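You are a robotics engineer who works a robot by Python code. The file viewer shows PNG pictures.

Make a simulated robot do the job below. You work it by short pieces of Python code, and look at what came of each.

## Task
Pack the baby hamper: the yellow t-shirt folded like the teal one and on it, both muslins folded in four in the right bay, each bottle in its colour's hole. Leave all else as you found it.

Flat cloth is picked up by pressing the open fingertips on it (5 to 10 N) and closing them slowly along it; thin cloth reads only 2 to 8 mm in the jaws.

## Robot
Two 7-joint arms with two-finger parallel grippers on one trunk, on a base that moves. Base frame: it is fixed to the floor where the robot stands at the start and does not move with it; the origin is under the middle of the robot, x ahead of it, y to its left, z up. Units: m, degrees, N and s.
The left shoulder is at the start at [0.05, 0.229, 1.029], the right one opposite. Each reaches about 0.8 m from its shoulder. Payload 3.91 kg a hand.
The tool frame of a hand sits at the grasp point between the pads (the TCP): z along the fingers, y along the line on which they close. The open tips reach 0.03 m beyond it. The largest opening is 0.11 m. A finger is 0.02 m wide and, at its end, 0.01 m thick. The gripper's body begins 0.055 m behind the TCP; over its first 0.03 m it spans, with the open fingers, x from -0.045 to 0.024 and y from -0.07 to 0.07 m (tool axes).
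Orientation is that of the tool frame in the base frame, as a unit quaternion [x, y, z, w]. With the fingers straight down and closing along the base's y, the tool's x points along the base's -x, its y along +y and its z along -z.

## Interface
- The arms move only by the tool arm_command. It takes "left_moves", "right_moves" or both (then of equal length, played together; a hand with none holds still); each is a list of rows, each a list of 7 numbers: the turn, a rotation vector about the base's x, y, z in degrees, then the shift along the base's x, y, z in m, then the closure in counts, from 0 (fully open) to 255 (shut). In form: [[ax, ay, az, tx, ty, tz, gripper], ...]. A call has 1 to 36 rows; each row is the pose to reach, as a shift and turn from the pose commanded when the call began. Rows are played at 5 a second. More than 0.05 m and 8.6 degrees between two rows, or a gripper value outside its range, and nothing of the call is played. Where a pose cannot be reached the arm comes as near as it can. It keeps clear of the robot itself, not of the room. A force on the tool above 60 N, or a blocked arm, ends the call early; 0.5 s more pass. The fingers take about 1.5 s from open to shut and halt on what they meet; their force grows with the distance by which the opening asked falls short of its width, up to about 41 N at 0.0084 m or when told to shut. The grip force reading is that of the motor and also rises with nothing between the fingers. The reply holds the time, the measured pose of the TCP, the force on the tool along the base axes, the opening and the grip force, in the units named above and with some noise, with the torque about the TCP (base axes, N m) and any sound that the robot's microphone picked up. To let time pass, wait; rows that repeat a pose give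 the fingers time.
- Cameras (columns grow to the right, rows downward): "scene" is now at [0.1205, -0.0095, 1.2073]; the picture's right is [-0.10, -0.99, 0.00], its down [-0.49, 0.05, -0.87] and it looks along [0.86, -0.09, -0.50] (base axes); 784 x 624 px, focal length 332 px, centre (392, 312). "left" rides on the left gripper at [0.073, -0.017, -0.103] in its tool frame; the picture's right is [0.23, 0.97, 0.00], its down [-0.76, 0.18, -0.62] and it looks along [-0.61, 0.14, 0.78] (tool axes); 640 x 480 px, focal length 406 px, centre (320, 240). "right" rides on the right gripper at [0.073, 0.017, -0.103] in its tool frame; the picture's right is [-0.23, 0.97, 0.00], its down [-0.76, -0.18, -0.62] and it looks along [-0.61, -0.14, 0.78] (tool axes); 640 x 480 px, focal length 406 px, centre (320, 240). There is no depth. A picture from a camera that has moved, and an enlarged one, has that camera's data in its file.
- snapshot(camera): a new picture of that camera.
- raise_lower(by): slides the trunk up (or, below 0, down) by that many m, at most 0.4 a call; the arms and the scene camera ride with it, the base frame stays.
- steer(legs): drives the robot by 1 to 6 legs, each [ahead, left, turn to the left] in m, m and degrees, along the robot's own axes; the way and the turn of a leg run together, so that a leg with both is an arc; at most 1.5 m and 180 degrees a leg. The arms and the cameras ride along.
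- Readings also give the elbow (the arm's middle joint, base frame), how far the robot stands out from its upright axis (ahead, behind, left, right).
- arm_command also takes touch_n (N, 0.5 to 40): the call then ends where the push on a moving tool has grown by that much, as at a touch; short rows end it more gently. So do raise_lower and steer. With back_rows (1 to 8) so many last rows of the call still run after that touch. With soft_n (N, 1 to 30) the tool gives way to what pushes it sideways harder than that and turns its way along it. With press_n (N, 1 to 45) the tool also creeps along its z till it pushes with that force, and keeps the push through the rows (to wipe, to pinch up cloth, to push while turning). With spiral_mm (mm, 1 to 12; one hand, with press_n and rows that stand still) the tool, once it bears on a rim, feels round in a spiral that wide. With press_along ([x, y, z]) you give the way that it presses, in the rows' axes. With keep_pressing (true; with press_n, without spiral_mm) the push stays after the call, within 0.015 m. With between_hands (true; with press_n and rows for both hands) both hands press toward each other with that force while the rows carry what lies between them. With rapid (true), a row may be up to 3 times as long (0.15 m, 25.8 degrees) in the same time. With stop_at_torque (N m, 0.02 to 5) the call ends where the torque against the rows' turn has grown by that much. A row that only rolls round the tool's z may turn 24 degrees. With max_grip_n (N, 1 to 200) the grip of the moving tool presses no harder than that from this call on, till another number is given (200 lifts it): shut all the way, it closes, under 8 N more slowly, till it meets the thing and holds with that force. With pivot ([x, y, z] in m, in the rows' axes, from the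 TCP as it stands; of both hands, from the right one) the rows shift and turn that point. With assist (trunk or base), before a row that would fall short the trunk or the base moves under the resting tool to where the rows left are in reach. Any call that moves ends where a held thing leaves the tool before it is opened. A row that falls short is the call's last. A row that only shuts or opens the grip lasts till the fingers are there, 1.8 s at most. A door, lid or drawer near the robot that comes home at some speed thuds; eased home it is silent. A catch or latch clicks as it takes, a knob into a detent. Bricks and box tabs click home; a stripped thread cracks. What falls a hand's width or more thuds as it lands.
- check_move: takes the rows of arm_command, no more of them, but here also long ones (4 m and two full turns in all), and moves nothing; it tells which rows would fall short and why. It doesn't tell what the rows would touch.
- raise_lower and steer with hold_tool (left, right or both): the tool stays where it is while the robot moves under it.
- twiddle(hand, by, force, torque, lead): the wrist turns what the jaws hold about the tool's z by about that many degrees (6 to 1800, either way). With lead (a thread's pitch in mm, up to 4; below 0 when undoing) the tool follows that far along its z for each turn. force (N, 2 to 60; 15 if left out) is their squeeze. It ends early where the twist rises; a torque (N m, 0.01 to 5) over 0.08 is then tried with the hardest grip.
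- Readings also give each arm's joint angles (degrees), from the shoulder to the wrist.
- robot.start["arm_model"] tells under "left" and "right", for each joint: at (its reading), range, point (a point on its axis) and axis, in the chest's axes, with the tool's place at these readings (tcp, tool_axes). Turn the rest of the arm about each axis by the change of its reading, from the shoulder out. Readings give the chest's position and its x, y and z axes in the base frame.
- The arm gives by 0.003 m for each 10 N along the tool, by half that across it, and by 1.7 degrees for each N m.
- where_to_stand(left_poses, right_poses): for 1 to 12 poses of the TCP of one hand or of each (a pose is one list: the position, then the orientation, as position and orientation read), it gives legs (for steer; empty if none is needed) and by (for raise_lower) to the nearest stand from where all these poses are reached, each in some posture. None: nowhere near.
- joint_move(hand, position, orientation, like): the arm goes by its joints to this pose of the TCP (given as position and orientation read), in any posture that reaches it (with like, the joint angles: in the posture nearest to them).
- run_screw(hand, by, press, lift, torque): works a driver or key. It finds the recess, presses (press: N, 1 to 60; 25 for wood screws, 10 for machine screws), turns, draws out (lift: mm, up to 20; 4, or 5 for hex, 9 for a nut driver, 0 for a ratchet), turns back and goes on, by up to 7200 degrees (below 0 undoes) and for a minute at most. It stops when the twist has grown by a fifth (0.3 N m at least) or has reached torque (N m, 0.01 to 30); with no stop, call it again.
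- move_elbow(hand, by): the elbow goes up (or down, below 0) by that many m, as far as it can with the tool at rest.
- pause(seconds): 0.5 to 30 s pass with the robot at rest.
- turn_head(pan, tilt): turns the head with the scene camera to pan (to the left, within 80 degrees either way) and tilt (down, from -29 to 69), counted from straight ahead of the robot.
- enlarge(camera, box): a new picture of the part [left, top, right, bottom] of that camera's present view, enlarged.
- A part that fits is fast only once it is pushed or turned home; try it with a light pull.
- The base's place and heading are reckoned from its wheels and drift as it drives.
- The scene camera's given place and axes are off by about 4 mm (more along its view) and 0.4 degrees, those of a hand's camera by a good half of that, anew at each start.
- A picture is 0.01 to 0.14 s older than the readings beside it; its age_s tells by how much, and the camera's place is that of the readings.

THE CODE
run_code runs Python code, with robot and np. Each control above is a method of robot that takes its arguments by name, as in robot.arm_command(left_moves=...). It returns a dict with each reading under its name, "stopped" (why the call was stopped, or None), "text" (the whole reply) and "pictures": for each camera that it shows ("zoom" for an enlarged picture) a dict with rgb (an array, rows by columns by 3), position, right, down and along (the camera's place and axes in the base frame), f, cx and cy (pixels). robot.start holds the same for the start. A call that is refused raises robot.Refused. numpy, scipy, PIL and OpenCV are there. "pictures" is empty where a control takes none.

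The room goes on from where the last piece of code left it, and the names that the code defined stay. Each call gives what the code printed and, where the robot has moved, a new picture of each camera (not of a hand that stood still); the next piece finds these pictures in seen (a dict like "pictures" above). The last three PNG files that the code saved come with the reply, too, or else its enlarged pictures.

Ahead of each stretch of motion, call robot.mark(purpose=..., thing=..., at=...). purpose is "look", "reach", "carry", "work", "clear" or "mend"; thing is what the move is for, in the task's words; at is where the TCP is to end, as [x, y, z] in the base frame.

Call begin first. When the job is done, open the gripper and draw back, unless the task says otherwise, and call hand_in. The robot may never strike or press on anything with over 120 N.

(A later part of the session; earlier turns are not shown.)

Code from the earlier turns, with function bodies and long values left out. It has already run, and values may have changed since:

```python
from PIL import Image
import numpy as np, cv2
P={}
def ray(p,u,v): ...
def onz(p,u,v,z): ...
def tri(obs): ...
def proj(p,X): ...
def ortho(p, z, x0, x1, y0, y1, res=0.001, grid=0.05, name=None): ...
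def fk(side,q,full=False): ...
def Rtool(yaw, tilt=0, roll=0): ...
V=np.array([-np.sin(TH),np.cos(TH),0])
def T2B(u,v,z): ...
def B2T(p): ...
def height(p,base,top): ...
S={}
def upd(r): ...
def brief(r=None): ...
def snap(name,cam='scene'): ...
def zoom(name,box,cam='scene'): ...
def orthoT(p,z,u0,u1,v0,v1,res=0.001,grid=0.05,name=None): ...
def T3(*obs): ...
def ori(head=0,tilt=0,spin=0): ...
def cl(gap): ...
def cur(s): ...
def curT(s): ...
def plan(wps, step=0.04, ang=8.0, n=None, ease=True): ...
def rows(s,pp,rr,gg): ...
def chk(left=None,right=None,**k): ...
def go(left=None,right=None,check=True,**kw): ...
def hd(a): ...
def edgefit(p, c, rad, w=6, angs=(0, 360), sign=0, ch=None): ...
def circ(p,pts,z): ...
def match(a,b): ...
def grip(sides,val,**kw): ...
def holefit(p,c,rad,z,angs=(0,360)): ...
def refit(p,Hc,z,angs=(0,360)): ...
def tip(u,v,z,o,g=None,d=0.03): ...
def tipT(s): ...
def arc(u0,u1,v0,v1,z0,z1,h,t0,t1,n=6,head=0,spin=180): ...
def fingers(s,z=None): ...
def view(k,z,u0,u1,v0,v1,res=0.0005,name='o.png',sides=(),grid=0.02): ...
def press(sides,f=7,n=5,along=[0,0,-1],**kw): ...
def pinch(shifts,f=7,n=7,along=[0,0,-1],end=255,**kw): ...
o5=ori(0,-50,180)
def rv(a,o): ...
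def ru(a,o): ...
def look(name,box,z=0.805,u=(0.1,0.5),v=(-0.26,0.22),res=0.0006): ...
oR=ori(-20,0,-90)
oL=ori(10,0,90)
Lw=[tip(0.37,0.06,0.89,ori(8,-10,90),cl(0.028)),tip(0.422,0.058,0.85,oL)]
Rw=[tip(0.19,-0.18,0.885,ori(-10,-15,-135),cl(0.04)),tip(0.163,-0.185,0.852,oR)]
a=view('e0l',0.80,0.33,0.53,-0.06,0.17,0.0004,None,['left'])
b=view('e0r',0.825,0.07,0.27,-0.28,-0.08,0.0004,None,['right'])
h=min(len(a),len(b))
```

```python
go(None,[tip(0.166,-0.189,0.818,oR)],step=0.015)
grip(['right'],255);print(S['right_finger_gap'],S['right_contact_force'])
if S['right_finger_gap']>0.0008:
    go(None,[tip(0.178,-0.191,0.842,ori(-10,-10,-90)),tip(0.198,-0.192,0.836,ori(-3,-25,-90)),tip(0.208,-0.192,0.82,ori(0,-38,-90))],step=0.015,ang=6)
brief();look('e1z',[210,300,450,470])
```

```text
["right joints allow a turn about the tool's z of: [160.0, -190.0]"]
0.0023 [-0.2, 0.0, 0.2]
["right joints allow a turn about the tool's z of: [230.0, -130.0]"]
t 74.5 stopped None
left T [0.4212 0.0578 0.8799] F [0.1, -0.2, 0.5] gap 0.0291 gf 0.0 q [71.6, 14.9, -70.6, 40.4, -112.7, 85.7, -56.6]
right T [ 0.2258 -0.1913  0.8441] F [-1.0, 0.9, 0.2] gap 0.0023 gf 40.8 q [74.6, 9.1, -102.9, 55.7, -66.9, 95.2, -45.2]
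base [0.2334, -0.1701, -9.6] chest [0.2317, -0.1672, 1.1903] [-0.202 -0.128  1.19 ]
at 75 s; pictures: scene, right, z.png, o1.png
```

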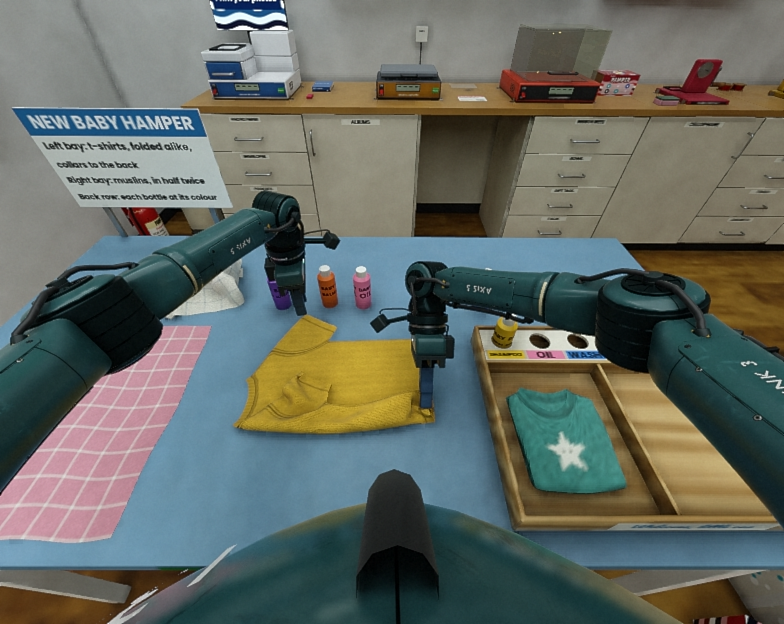

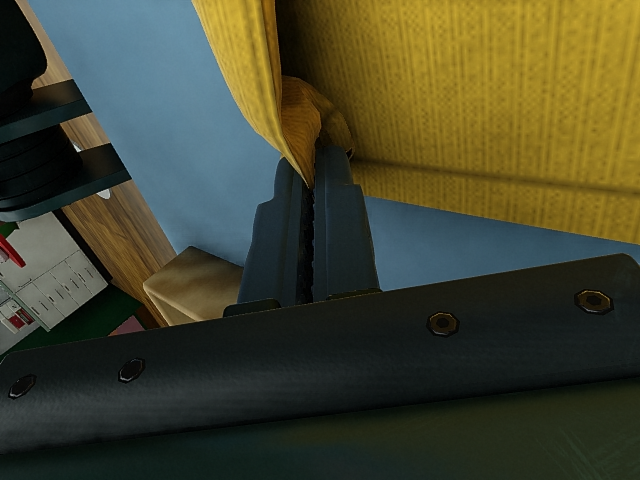

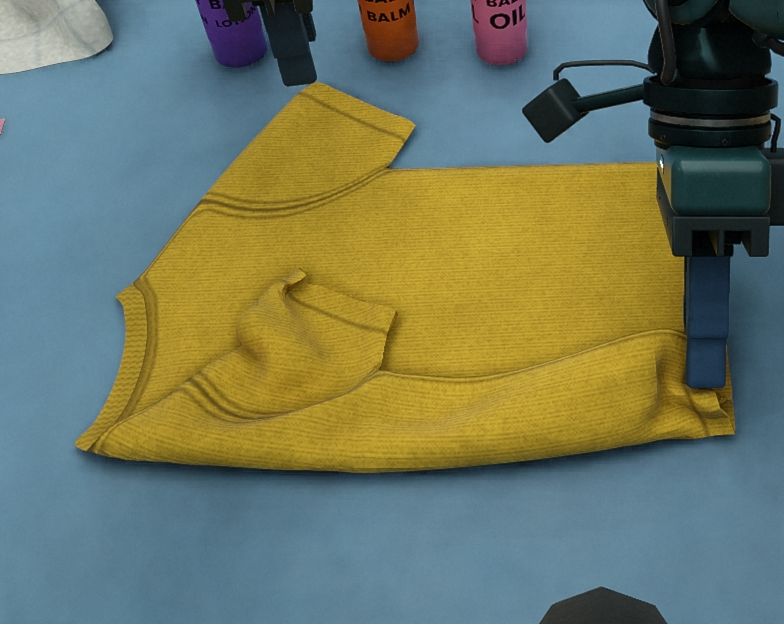

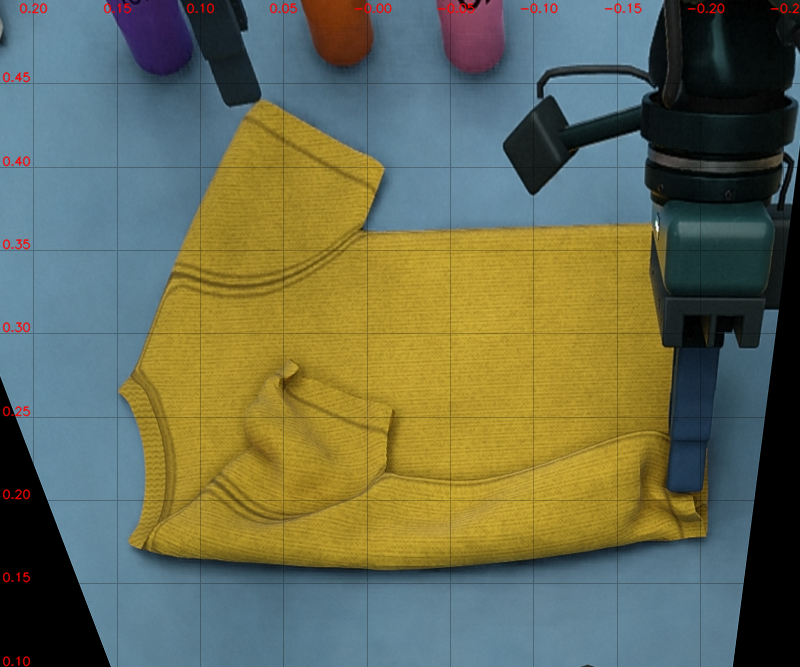

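```python
oR=ori(0,-38,-90)
robot.mark(purpose='reach',thing='yellow t-shirt far side',at=T2B(0.352,-0.186,0.83).tolist())
go(None,[tip(0.207,-0.192,0.822,oR,cl(0.011)),tip(0.232,-0.192,0.836,oR,cl(0.02)),tip(0.29,-0.19,0.862,ori(0,-20,-90),cl(0.028)),tip(0.352,-0.186,0.83,ori(0,0,-90))],step=0.03);brief()
snap('e2r','right')
b=view('e2r',0.805,0.2,0.44,-0.28,-0.08,0.0004,'o.png',['right'])
look('e2z',[210,300,450,470])
```

```text
["right joints allow a turn about the tool's z of: [210.0, -130.0]"]
t 76.6 stopped None
left T [0.4212 0.0577 0.8801] F [0.3, 0.0, 0.3] gap 0.0291 gf 0.1 q [71.7, 14.9, -70.5, 40.5, -112.6, 85.9, -56.5]
right T [ 0.3527 -0.1867  0.8596] F [-0.1, 0.0, 0.1] gap 0.0265 gf 0.0 q [83.6, 8.8, -108.1, 58.1, -85.2, 70.5, -40.9]
base [0.2334, -0.1701, -9.6] chest [0.2317, -0.1673, 1.1892] [-0.202 -0.128  1.189]
at 77 s; pictures: scene, right, o.png, z.png, o1.png
```

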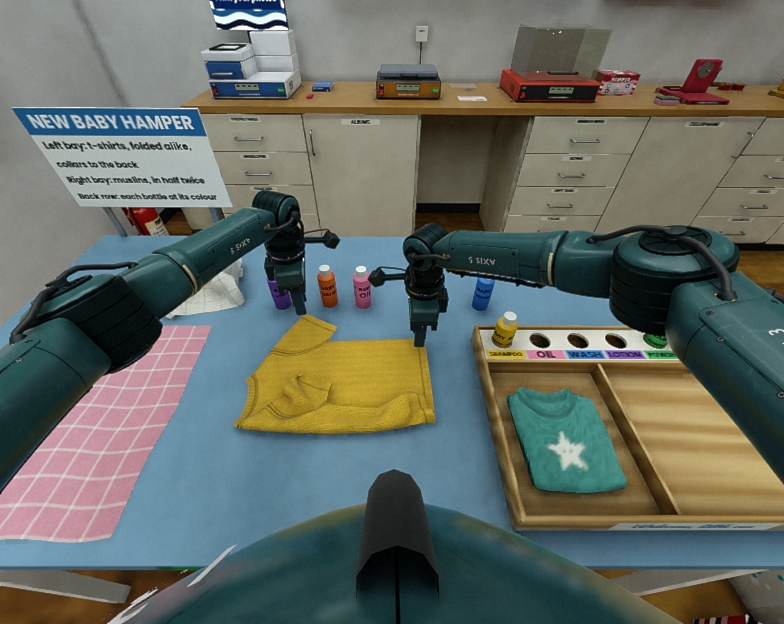

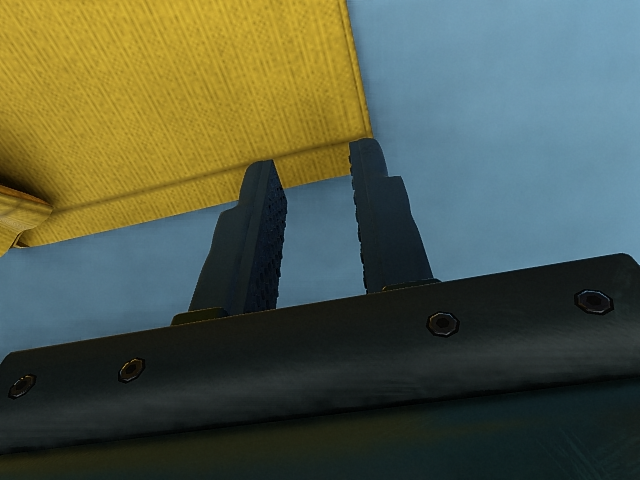

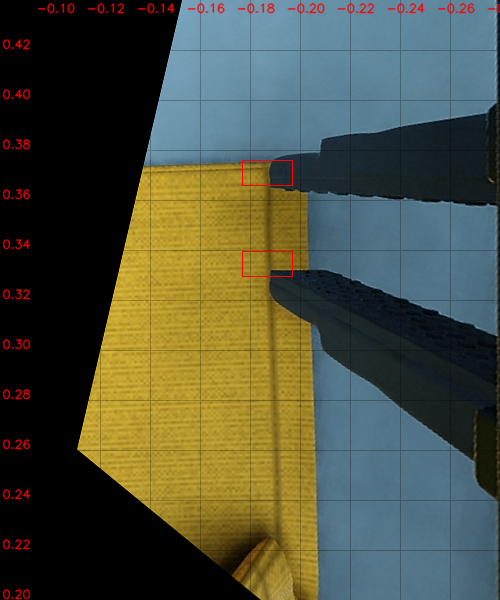

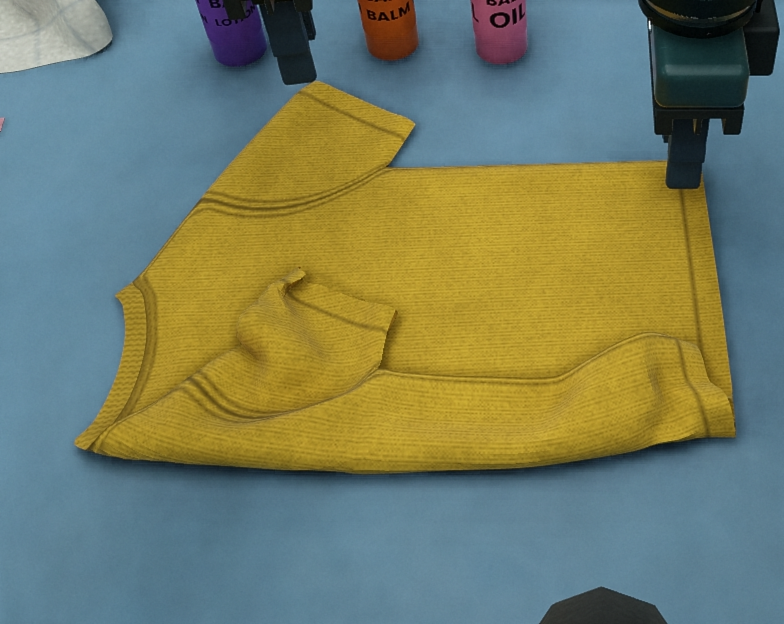

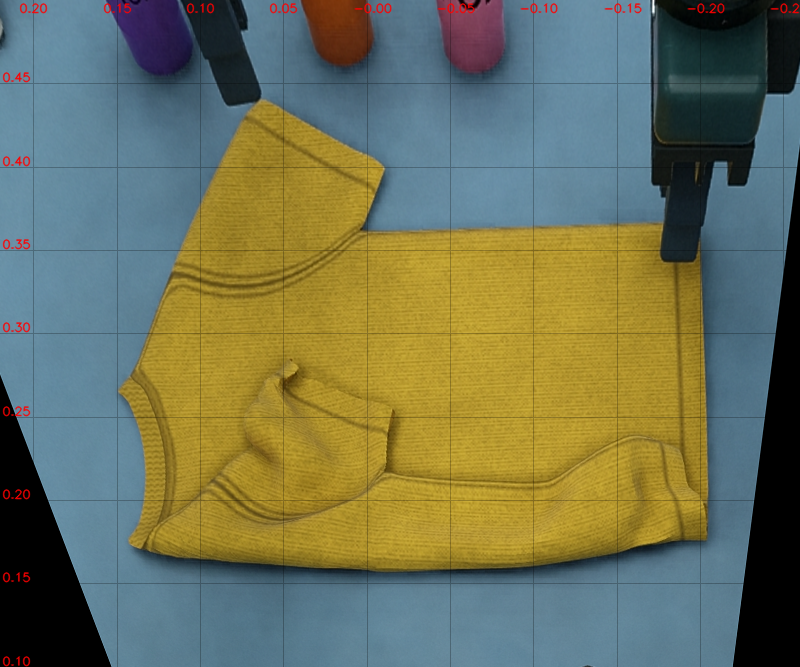

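```python
oL=ori(10,0,90);oR=ori(0,0,-90)
go([tip(0.427,0.059,0.805,oL)],[tip(0.356,-0.188,0.808,oR)],step=0.015)
press(['left','right'],7,4,keep_pressing=True);print(tipT('left'),tipT('right'),S['left_contact_force'],S['right_contact_force'])
robot.mark(purpose='work',thing='yellow t-shirt far side',at=T2B(0.27,-0.188,0.845).tolist())
pinch({'left':(-0.012,-0.002),'right':(-0.011,0)},n=6);brief();print(tipT('left'),tipT('right'))
```

```text
["left joints allow a turn about the tool's z of: [110.0, -240.0]", "right joints allow a turn about the tool's z of: [210.0, -130.0]"]
[]
[0.427  0.0593 0.7986] [ 0.3552 -0.1879  0.8029] [-0.1, 0.2, 6.7] [-0.8, -0.9, 7.2]
[]
t 81.1 stopped None
left T [0.4167 0.0568 0.8282] F [2.4, -0.9, 7.0] gap 0.0018 gf 41.0 q [67.9, 12.2, -71.5, 34.2, -112.8, 79.4, -58.9]
right T [ 0.3459 -0.1877  0.8331] F [2.0, -0.3, 6.8] gap 0.0047 gf 8.4 q [81.0, 8.7, -109.1, 58.0, -87.0, 67.7, -40.2]
base [0.2335, -0.1701, -9.6] chest [0.2307, -0.1672, 1.1892] [-0.203 -0.128  1.189]
[0.4167 0.0566 0.7982] [ 0.3461 -0.1877  0.8031]
at 81 s; pictures: scene, right, left
```

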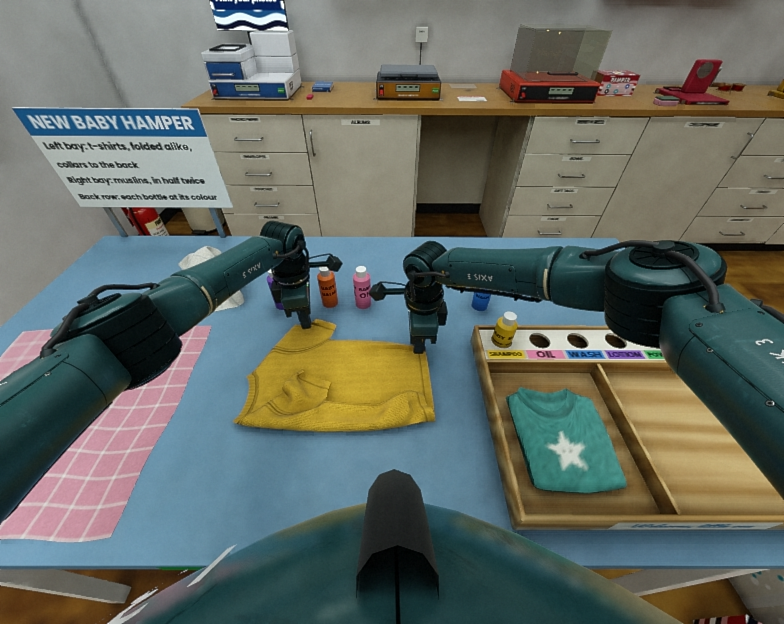

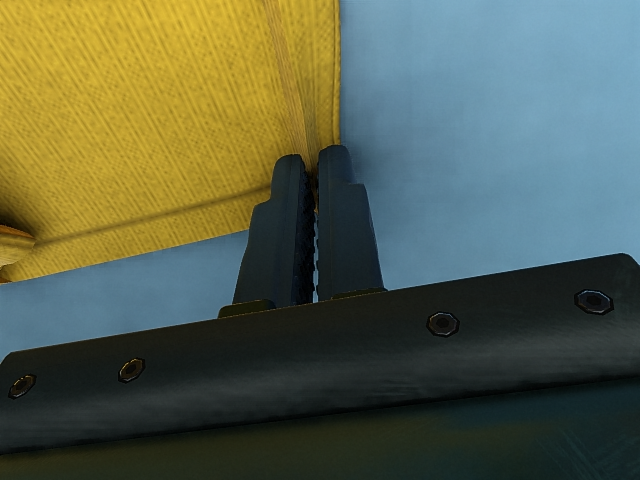

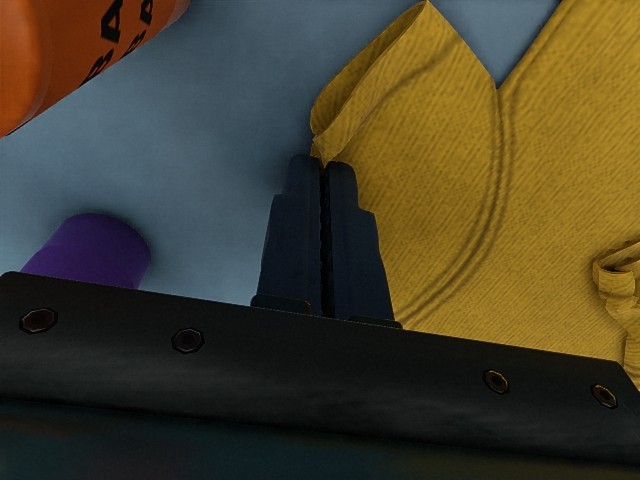

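```python
snap('t');print(S['right_finger_gap'],S['right_gripper_force'])
oL=ori(10,0,90);oR=ori(0,0,-90)
go([tip(0.40,0.057,0.835,rv(-5,oL)),tip(0.355,0.057,0.878,rv(-12,oL)),tip(0.295,0.057,0.885,rv(-22,oL))],
   [tip(0.338,-0.189,0.82,rv(-8,oR)),tip(0.322,-0.19,0.834,rv(-18,oR)),tip(0.303,-0.191,0.836,rv(-28,oR))],step=0.025,ang=6);brief()
look('e3z',[210,280,450,450])
```

```text
0.0047 8.4
["left joints allow a turn about the tool's z of: [170.0, -220.0]", "right joints allow a turn about the tool's z of: [210.0, -200.0]"]
t 83.3 stopped None
left T [0.2821 0.0578 0.909 ] F [0.0, -0.6, 1.1] gap 0.0018 gf 41.0 q [59.7, 46.6, -72.7, 110.9, -130.2, 81.5, -17.8]
right T [ 0.2879 -0.1909  0.8591] F [0.8, -0.6, -0.1] gap 0.0044 gf 7.7 q [89.6, 19.1, -120.1, 99.7, -127.8, 60.4, 8.0]
base [0.2334, -0.1701, -9.6] chest [0.2315, -0.1672, 1.1903] [-0.203 -0.128  1.19 ]
at 84 s; pictures: scene, right, left, z.png, o1.png
```

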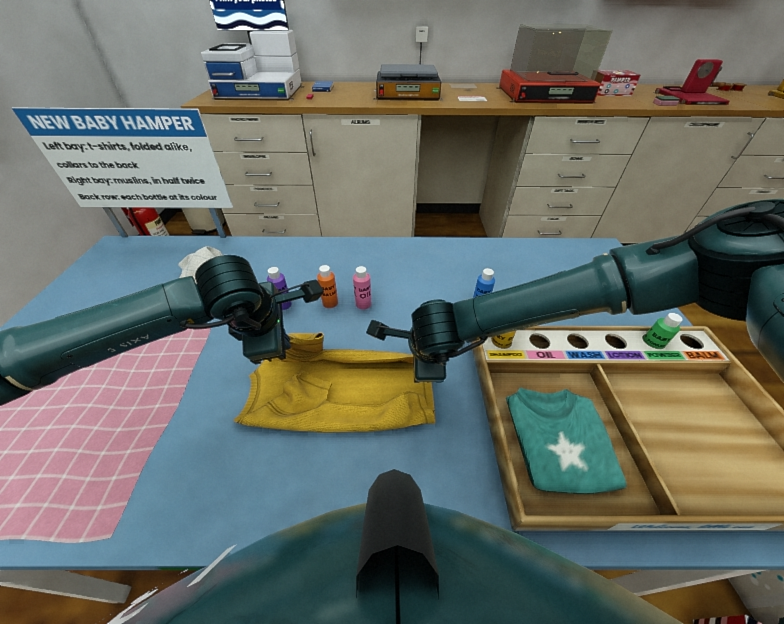

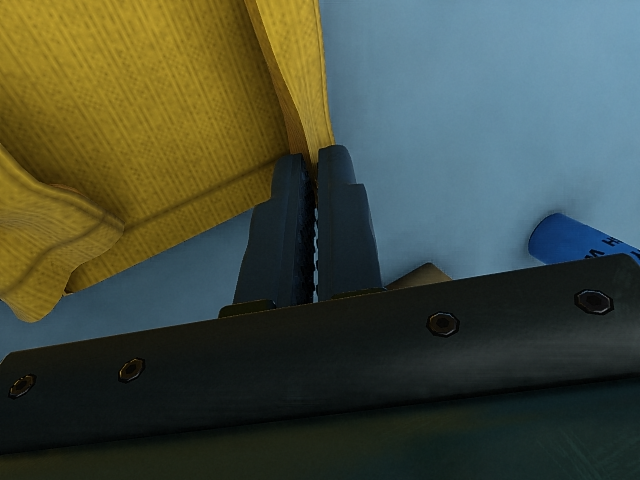

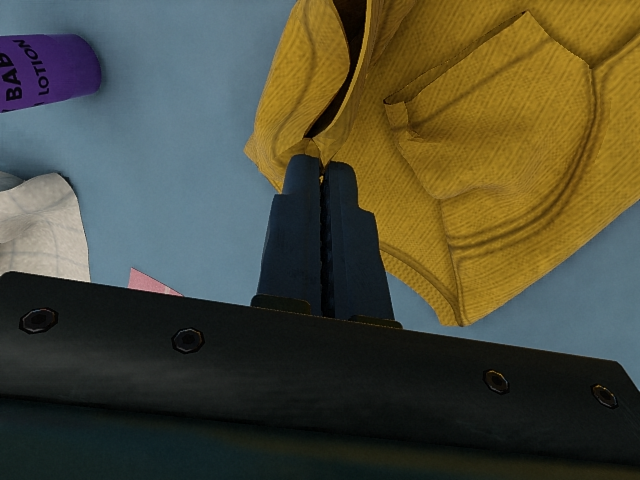

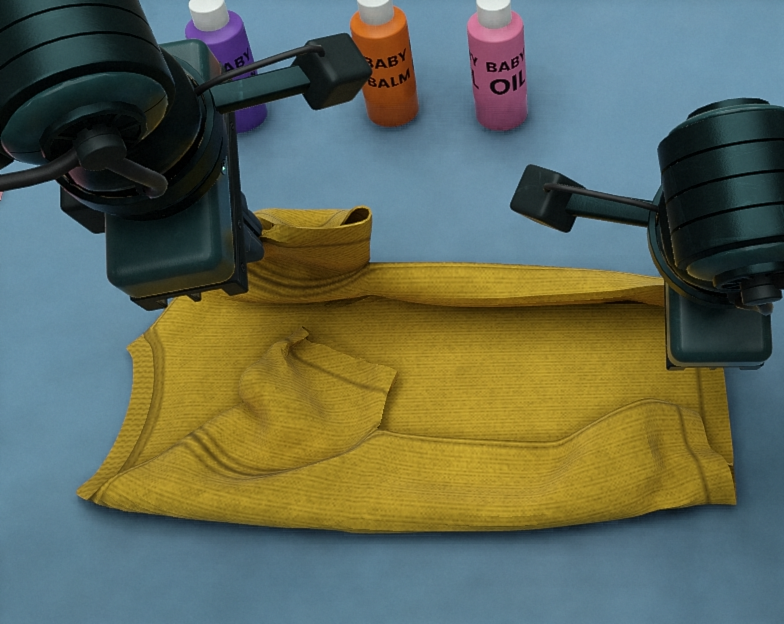

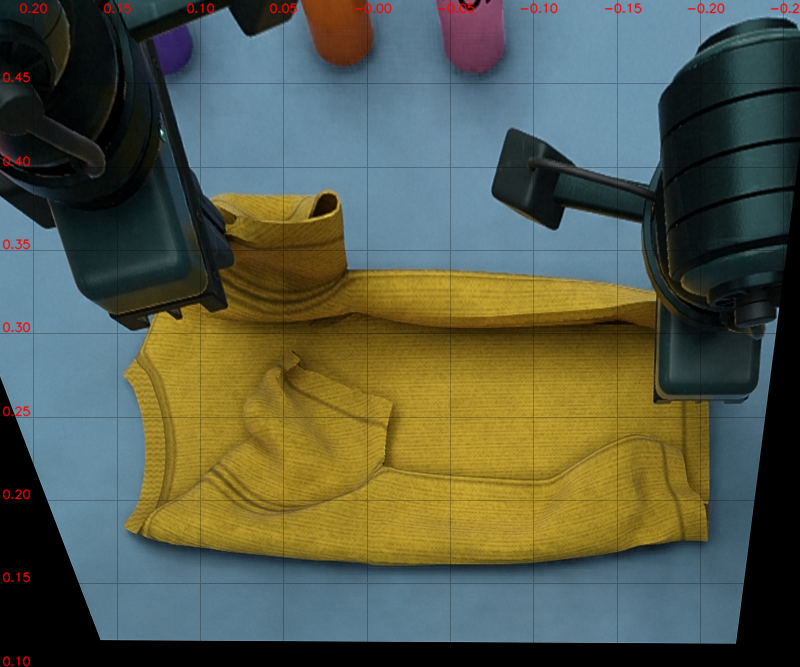

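```python
go([tip(0.255,0.057,0.865,rv(-36,oL)),tip(0.228,0.057,0.832,rv(-50,oL))],
   [tip(0.290,-0.192,0.83,rv(-42,oR)),tip(0.284,-0.192,0.822,rv(-52,oR))],step=0.02,ang=6);brief()
look('e4z',[210,280,450,450])
```

```text
Traceback (most recent call last):
  File "code49", line 2, in <module>
    go([tip(0.255,0.057,0.865,rv(-36,oL)),tip(0.228,0.057,0.832,rv(-50,oL))],
    ~~^^^^^^^^^^^^^^^^^^^^^^^^^^^^^^^^^^^^^^^^^^^^^^^^^^^^^^^^^^^^^^^^^^^^^^^
  File "code16", line 8, in go
    if not t.startswith('every'): raise RuntimeError(f'N={N} '+t)
                                  ^^^^^^^^^^^^^^^^^^^^^^^^^^^^^^^
RuntimeError: N=7 left hand would fall short: row 5, 6, 7 (row 5: joint 5 at its end (1 is at the shoulder); short by 0.013 m and 4.0 degrees; another posture of the arm reaches the last pose; with assist the robot looks for a place from which the rows are in reach)
at 84 s; pictures: scene
```

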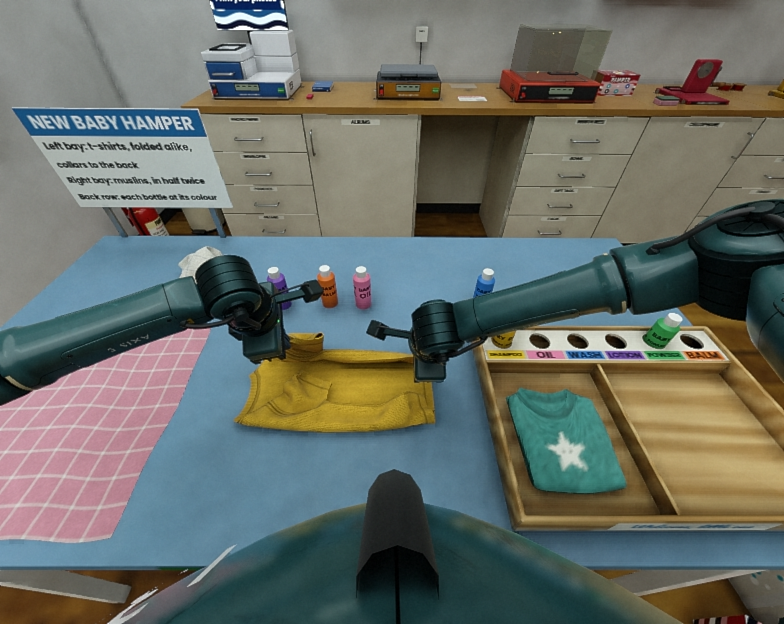

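```python
for a in [40,36,32,28]:
    try:
        go([tip(0.255,0.057,0.865,rv(-(22+a)/2,oL)),tip(0.228,0.057,0.832,rv(-a,oL))],
           [tip(0.290,-0.192,0.83,rv(-42,oR)),tip(0.284,-0.192,0.822,rv(-52,oR))],step=0.02,ang=6);print(a);break
    except RuntimeError as e: print(str(e)[:120])
brief()
look('e4z',[210,280,450,450])
```

```text
["left joints allow a turn about the tool's z of: [220.0, -140.0]", "right joints allow a turn about the tool's z of: [130.0, -220.0]"]
40
t 87.0 stopped None
left T [0.2096 0.0567 0.8538] F [0.4, -0.7, 1.6] gap 0.0016 gf 41.1 q [98.3, 35.4, -144.8, 127.1, -163.8, 64.4, 46.7]
right T [ 0.2595 -0.1925  0.8396] F [1.2, -0.6, -0.2] gap 0.0044 gf 7.2 q [86.0, 13.2, -133.5, 108.7, -163.9, 76.2, 40.1]
base [0.2334, -0.17, -9.6] chest [0.2317, -0.1674, 1.1892] [-0.202 -0.128  1.189]
at 87 s; pictures: scene, right, left, z.png, o1.png
```

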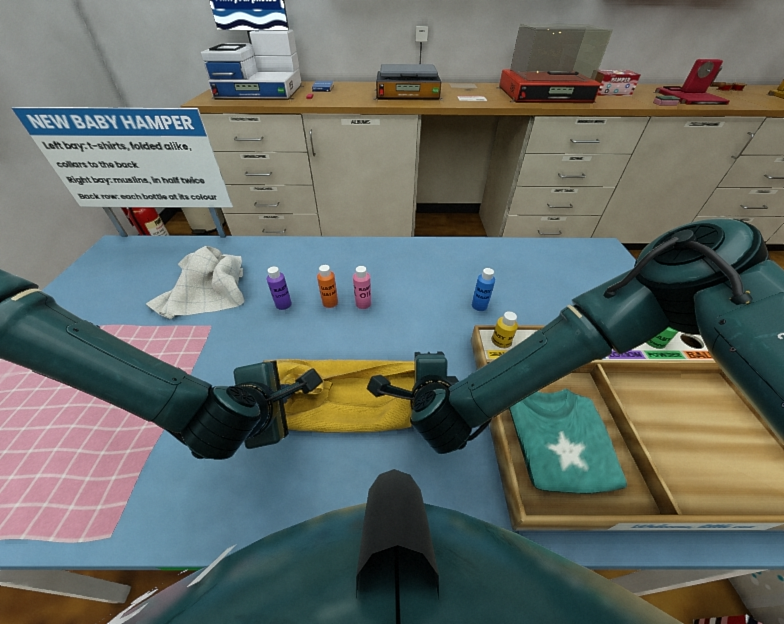

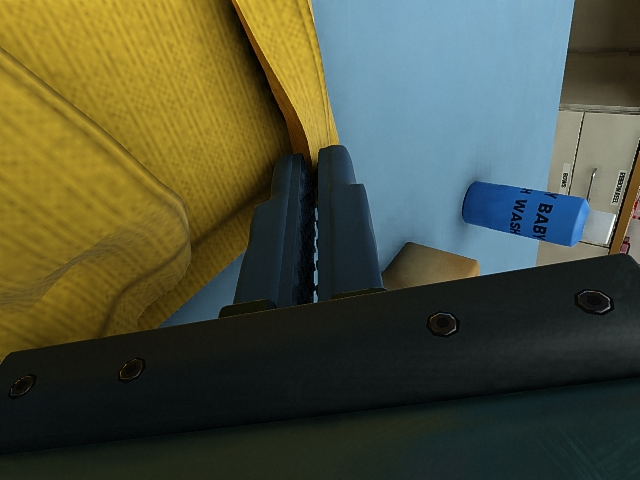

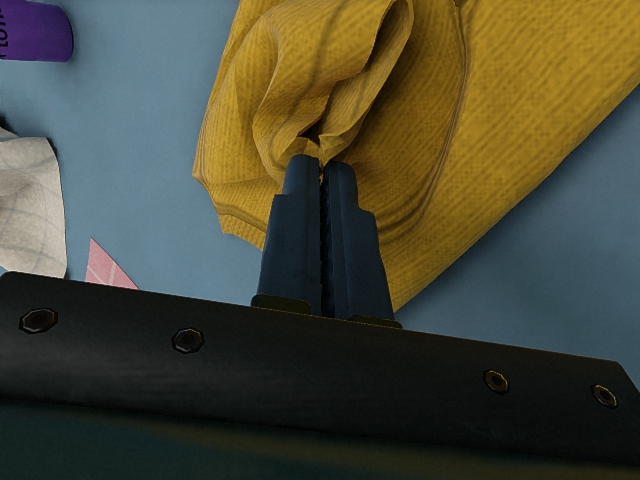

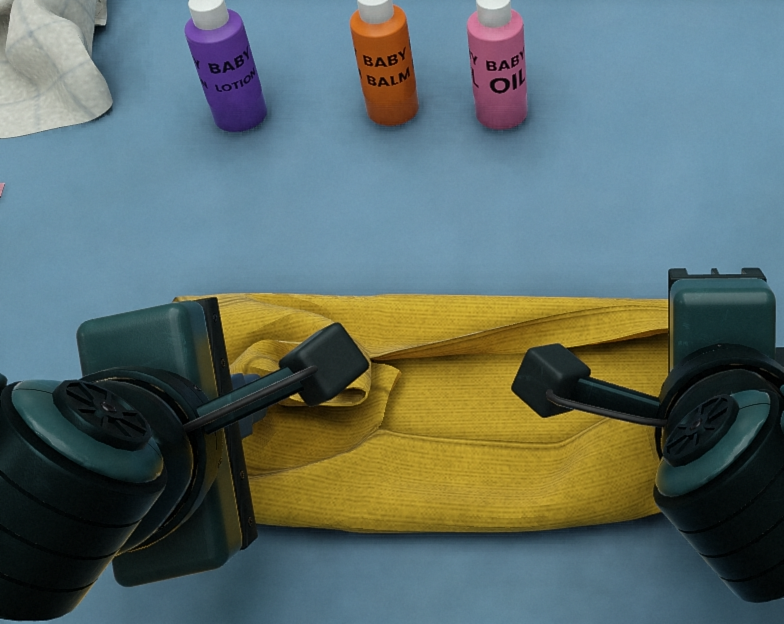

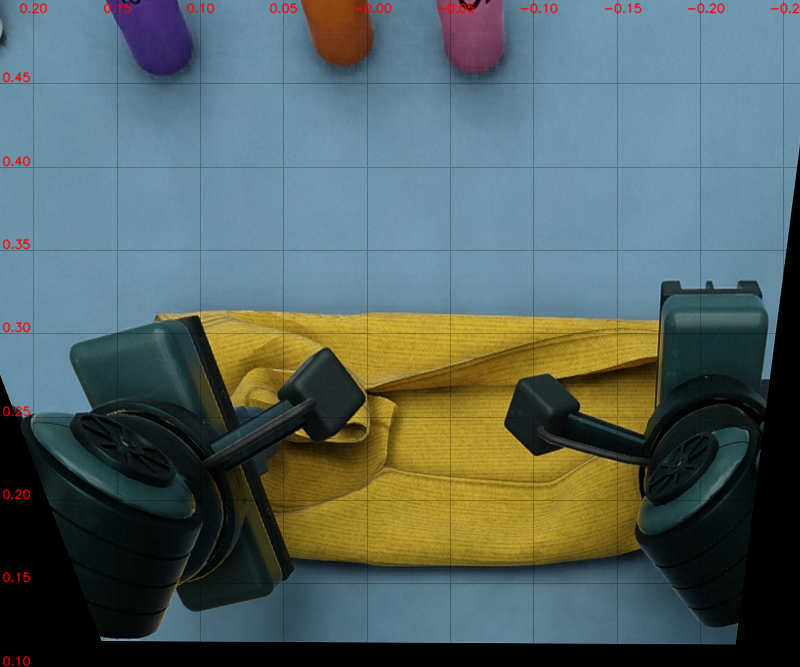

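```python
go([tip(0.203,0.058,0.829,rv(-30,oL))],[tip(0.280,-0.192,0.821,rv(-45,oR))],step=0.012,ang=5)
robot.mark(purpose='clear',thing='yellow t-shirt',at=T2B(0.2,0.2,0.93).tolist())
go([tip(0.202,0.058,0.829,rv(-29,oL),cl(0.010)),tip(0.185,0.06,0.834,rv(-20,oL),cl(0.016)),tip(0.18,0.075,0.87,rv(-10,oL),cl(0.03)),tip(0.2,0.2,0.92,ori(0,0,90),cl(0.04))],
   [tip(0.279,-0.192,0.821,rv(-44,oR),cl(0.012)),tip(0.262,-0.192,0.822,rv(-32,oR),cl(0.016)),tip(0.255,-0.2,0.865,rv(-20,oR),cl(0.03)),tip(0.23,-0.30,0.93,ori(0,0,-90),cl(0.04))],step=0.03);brief()
look('e5z',[210,300,450,470])
```

```text
["left joints allow a turn about the tool's z of: [210.0, -200.0]", "right joints allow a turn about the tool's z of: [150.0, -220.0]"]
["left joints allow a turn about the tool's z of: [120.0, -220.0]", "right joints allow a turn about the tool's z of: [200.0, -140.0]"]
t 90.8 stopped None
left T [0.2002 0.2014 0.9508] F [0.4, -0.5, 0.3] gap 0.0393 gf 0.1 q [110.9, 68.6, -124.2, 113.4, -88.8, 73.5, -47.6]
right T [ 0.2291 -0.3001  0.9608] F [0.1, -0.1, 0.1] gap 0.039 gf 0.0 q [109.2, 38.9, -121.5, 108.4, -81.0, 67.5, -26.5]
base [0.2334, -0.1701, -9.6] chest [0.2316, -0.1673, 1.1896] [-0.202 -0.128  1.19 ]
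at 91 s; pictures: scene, right, left, z.png, o1.png
```

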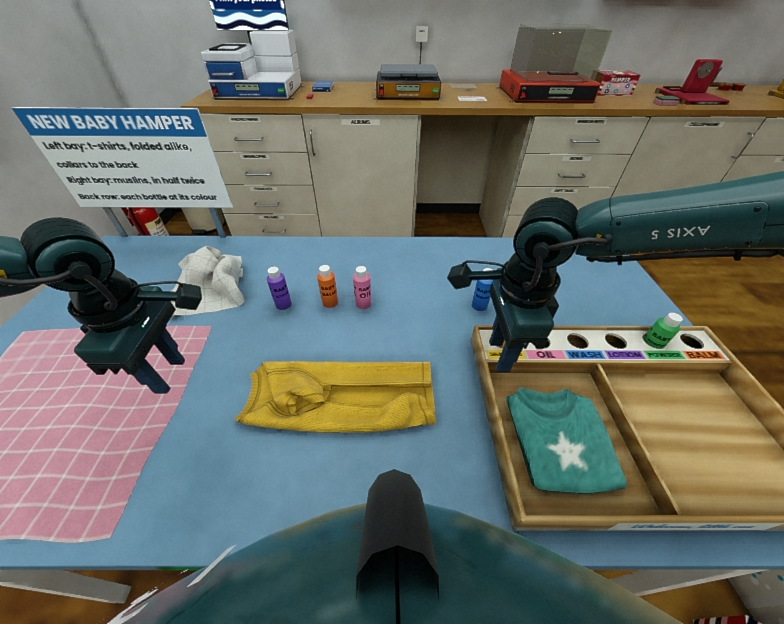

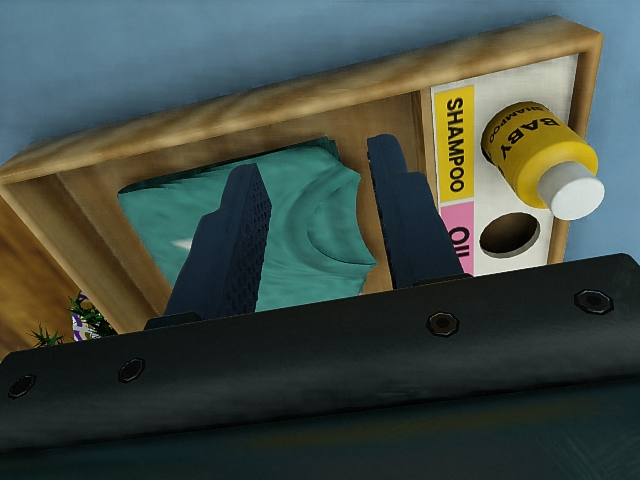

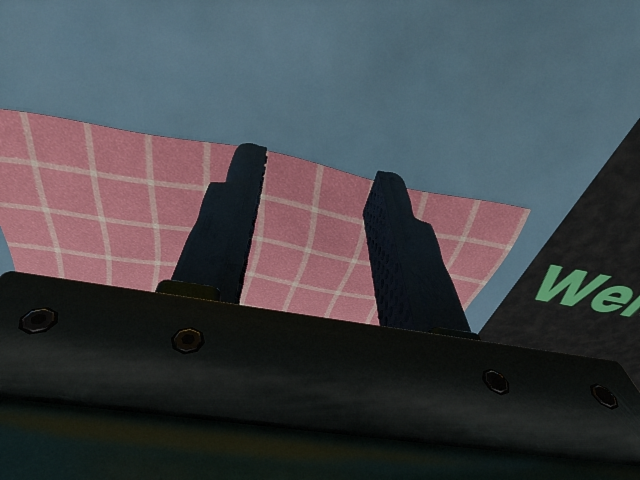

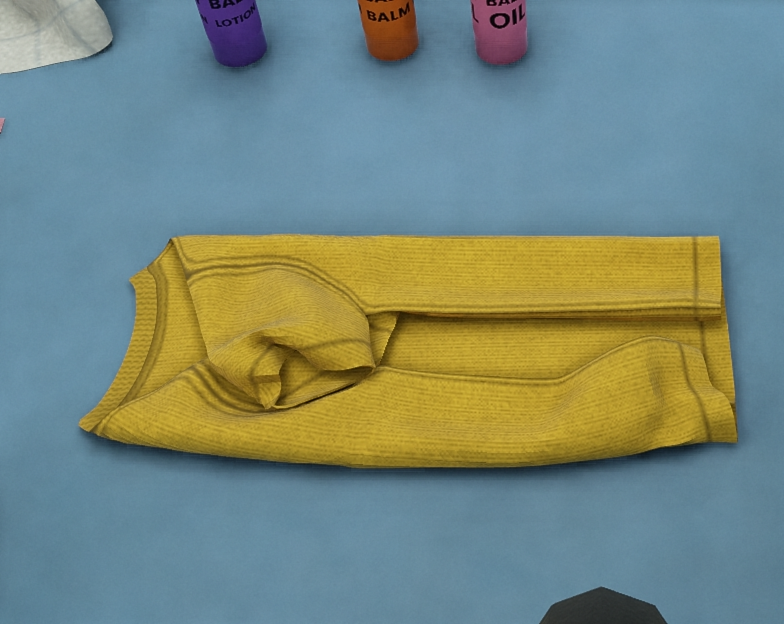

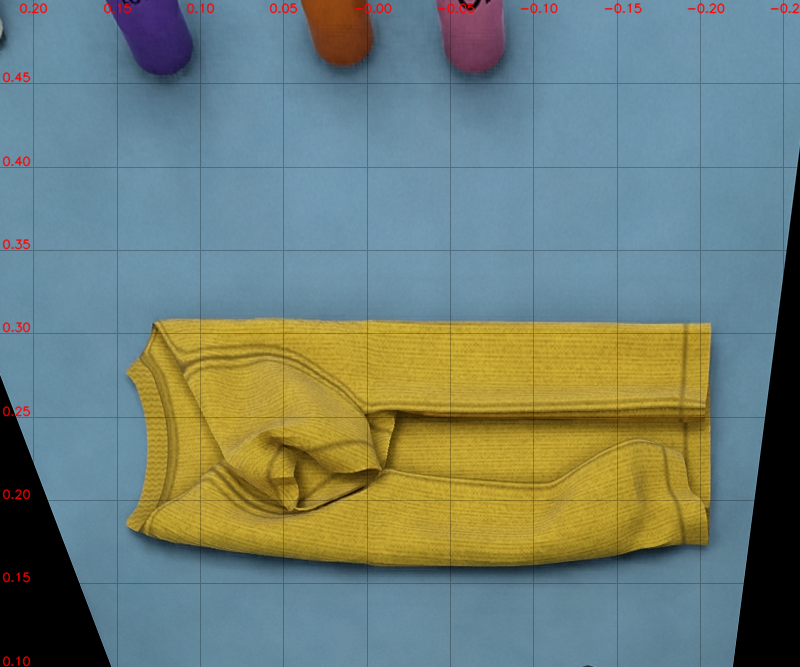

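```python
def sh(W,du,dv,dz=0): return [((a[0]-du,a[1]-dv,a[2]-dz) if a is not None else None,b,c) for a,b,c in W]
oL=ori(0,-8,180);oR=ori(0,25,180)
def halfL(): return [tip(0.30,-0.05,0.90,ori(0,-4,150)),tip(0.297,-0.183,0.83,oL),tip(0.297,-0.17,0.80,oL),tip(0.297,-0.13,0.89,oL),tip(0.297,-0.03,0.94,oL),tip(0.297,0.06,0.90,ru(-10,oL)),tip(0.297,0.10,0.835,ru(-20,oL))]
def halfR(): return [tip(0.19,-0.26,0.90,ori(0,15,-150)),tip(0.192,-0.183,0.83,oR),tip(0.192,-0.17,0.80,oR),tip(0.192,-0.13,0.89,oR),tip(0.192,-0.03,0.94,oR),tip(0.192,0.06,0.90,ru(-10,oR)),tip(0.192,0.10,0.835,ru(-20,oR))]
print(ru(-20,oR).apply([0,0,1])@V)
for du,dv in [(0,0),(0,0.08),(-0.03,0.08),(-0.03,0.12),(0,0.12),(-0.05,0.1)]:
    print(du,dv,end=' ');chk(sh(halfL(),du,dv),sh(halfR(),du,dv))
```

```text
-0.3099755192194447
0 0 rows 25 right hand would fall short: row 22, 23, 24, 25 (row 22: joint 2 at its end (1 is at the shoulder); short by 0.011 m and 1.0 degrees; no clear posture reaches the last pose from here; it does with the base 0.0 m ahead and 0.1 to the left; it does with the tool turned by [28.0, 0.0, 12.0] degrees about the base axes; with assist the robot looks for a place from which the rows are in reach)
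0 0.08 rows 26 left hand would fall short: row 13, 14, 15 (row 13: joint 2 at its end (1 is at the shoulder); short by 0.006 m and 1.0 degrees; another posture of the arm reaches the last pose; with assist the robot looks for a place from which the rows are in reach)
right hand would fall short: row 26 (row 26: the arm would meet the robot's body; short by 0.01 m and 1.0 degrees; no clear posture reaches the last pose from here; it does with the base 0.071 m ahead and 0.071 to the left; it does with the tool turned by [14.0, 0.0, 6.0] degrees about the base axes; with assist the robot looks for a place from which the rows are in reach)
-0.03 0.08 rows 26 left hand would fall short: row 13, 14, 15, 16 (row 13: joint 2 at its end (1 is at the shoulder); short by 0.035 m and 7.0 degrees; another posture of the arm reaches the last pose; with assist the robot looks for a place from which the rows are in reach)
right hand would fall short: row 26 (row 26: joint 2 at its end (1 is at the shoulder); short by 0.012 m and 1.0 degrees; no clear posture reaches the last pose from here; it does with the base 0.071 m ahead and 0.071 to the left; it does with the tool turned by [14.0, 0.0, 6.0] degrees about the base axes; with assist the robot looks for a place from which the rows are in reach)
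-0.03 0.12 rows 27 left hand would fall short: row 13, 14, 15, 16, 17, 18, 19 (row 13: joint 2 at its end (1 is at the shoulder); short by 0.033 m and 5.0 degrees; another posture of the arm reaches the last pose; with assist the robot looks for a place from which the rows are in reach)
0 0.12 rows 27 left hand would fall short: row 13, 14, 15, 16, 17 (row 13: joint 2 at its end (1 is at the shoulder); short by 0.01 m and 2.0 degrees; another posture of the arm reaches the last pose; with assist the robot looks for a place from which the rows are in reach)
-0.05 0.1 rows 27 left hand would fall short: row 13, 14, 15, 16, 17, 18, 19 (row 13: joint 2 at its end (1 is at the shoulder); short by 0.045 m and 7.0 degrees; another posture of the arm reaches the last pose; with assist the robot looks for a place from which the rows are in reach)
at 91 s; pictures: scene
```

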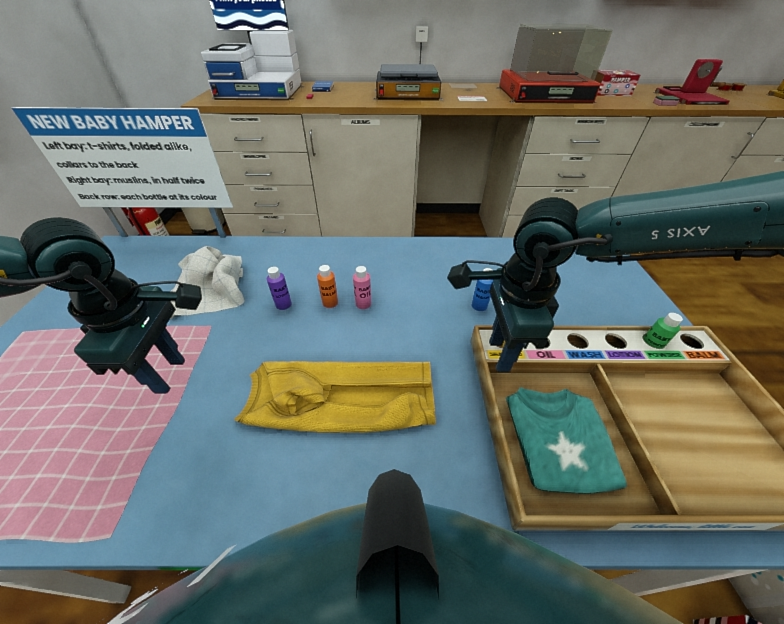

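```python
def halfL(a): return [tip(0.30,-0.05,0.90,ori(0,-4,150)),tip(0.297,-0.183,0.83,oL),tip(0.297,-0.17,0.80,oL),tip(0.297,-0.13,0.89,oL),tip(0.297,-0.03,0.94,oL),tip(0.297,0.06,0.90,ru(a/2,oL)),tip(0.297,0.10,0.835,ru(a,oL))]
def halfR(a): return [tip(0.19,-0.26,0.90,ori(0,15,-150)),tip(0.192,-0.183,0.83,oR),tip(0.192,-0.17,0.80,oR),tip(0.192,-0.13,0.89,oR),tip(0.192,-0.03,0.94,oR),tip(0.192,0.06,0.90,ru(a/2,oR)),tip(0.192,0.10,0.835,ru(a,oR))]
for du,dv,a in [(0,0,0),(0,0,5),(0,0.04,0),(0,0.05,-5),(0,0.06,-10)]:
    print(du,dv,a,end=' ');chk(sh(halfL(a),du,dv),sh(halfR(a),du,dv))
```

```text
0 0 0 rows 25 right hand would fall short: row 24, 25 (row 24: joint 2 at its end (1 is at the shoulder); short by 0.023 m and 0.0 degrees; no clear posture reaches the last pose from here; it does with the base 0.071 m ahead and 0.071 to the left; it does with the tool turned by [13.0, -2.0, 6.0] degrees about the base axes; with assist the robot looks for a place from which the rows are in reach)
0 0 5 rows 24 every row is in reach
0 0.04 0 rows 25 every row is in reach
0 0.05 -5 rows 24 every row is in reach
0 0.06 -10 rows 26 every row is in reach
at 91 s; pictures: scene
```

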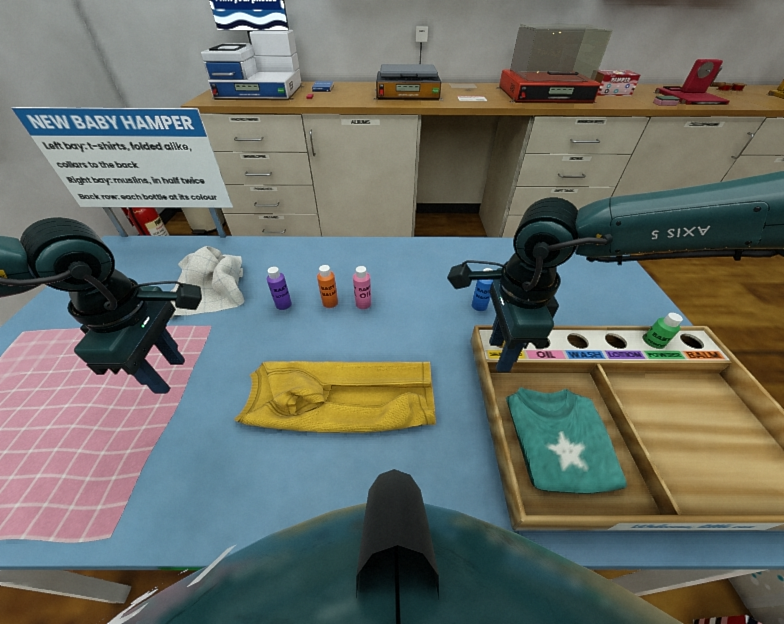

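```python
robot.mark(purpose='reach',thing='yellow t-shirt hem',at=T2B(0.185,-0.185,0.83).tolist())
upd(robot.steer(legs=[[0,0.06,0]]))
g=cl(0.028)
go([tip(0.29,0.0,0.90,ori(0,-4,150),g),tip(0.298,-0.184,0.83,oL)],[tip(0.20,-0.225,0.90,ori(0,15,-150),g),tip(0.195,-0.184,0.835,oR)]);brief()
snap('f0l','left');snap('f0r','right');snap('f0')
a=view('f0l',0.805,0.14,0.36,-0.28,-0.1,0.0004,None,['left']);b=view('f0r',0.807,0.14,0.36,-0.28,-0.1,0.0004,None,['right'])
h=min(len(a),len(b));Image.fromarray(np.hstack([a[:h],b[:h]])).save('o.png')
view('f0',0.805,0.1,0.5,-0.26,0.22,0.0006,'o1.png',grid=0.05);
```

```text
["left joints allow a turn about the tool's z of: [220.0, -120.0]", "right joints allow a turn about the tool's z of: [110.0, -300.0]"]
t 95.8 stopped None
left T [ 0.3017 -0.1837  0.8597] F [0.4, -0.2, 0.0] gap 0.0273 gf 0.1 q [77.0, -23.7, -105.1, 22.1, -79.2, 80.8, 45.9]
right T [ 0.182  -0.1837  0.8621] F [0.9, -0.3, 0.0] gap 0.0286 gf 0.0 q [88.5, 32.2, -122.2, 124.4, -137.8, 69.8, 107.9]
base [0.2408, -0.1123, -9.7] chest [0.2417, -0.1088, 1.1899] [-0.202 -0.068  1.19 ]
at 96 s; pictures: scene, right, left, o.png, o1.png
```

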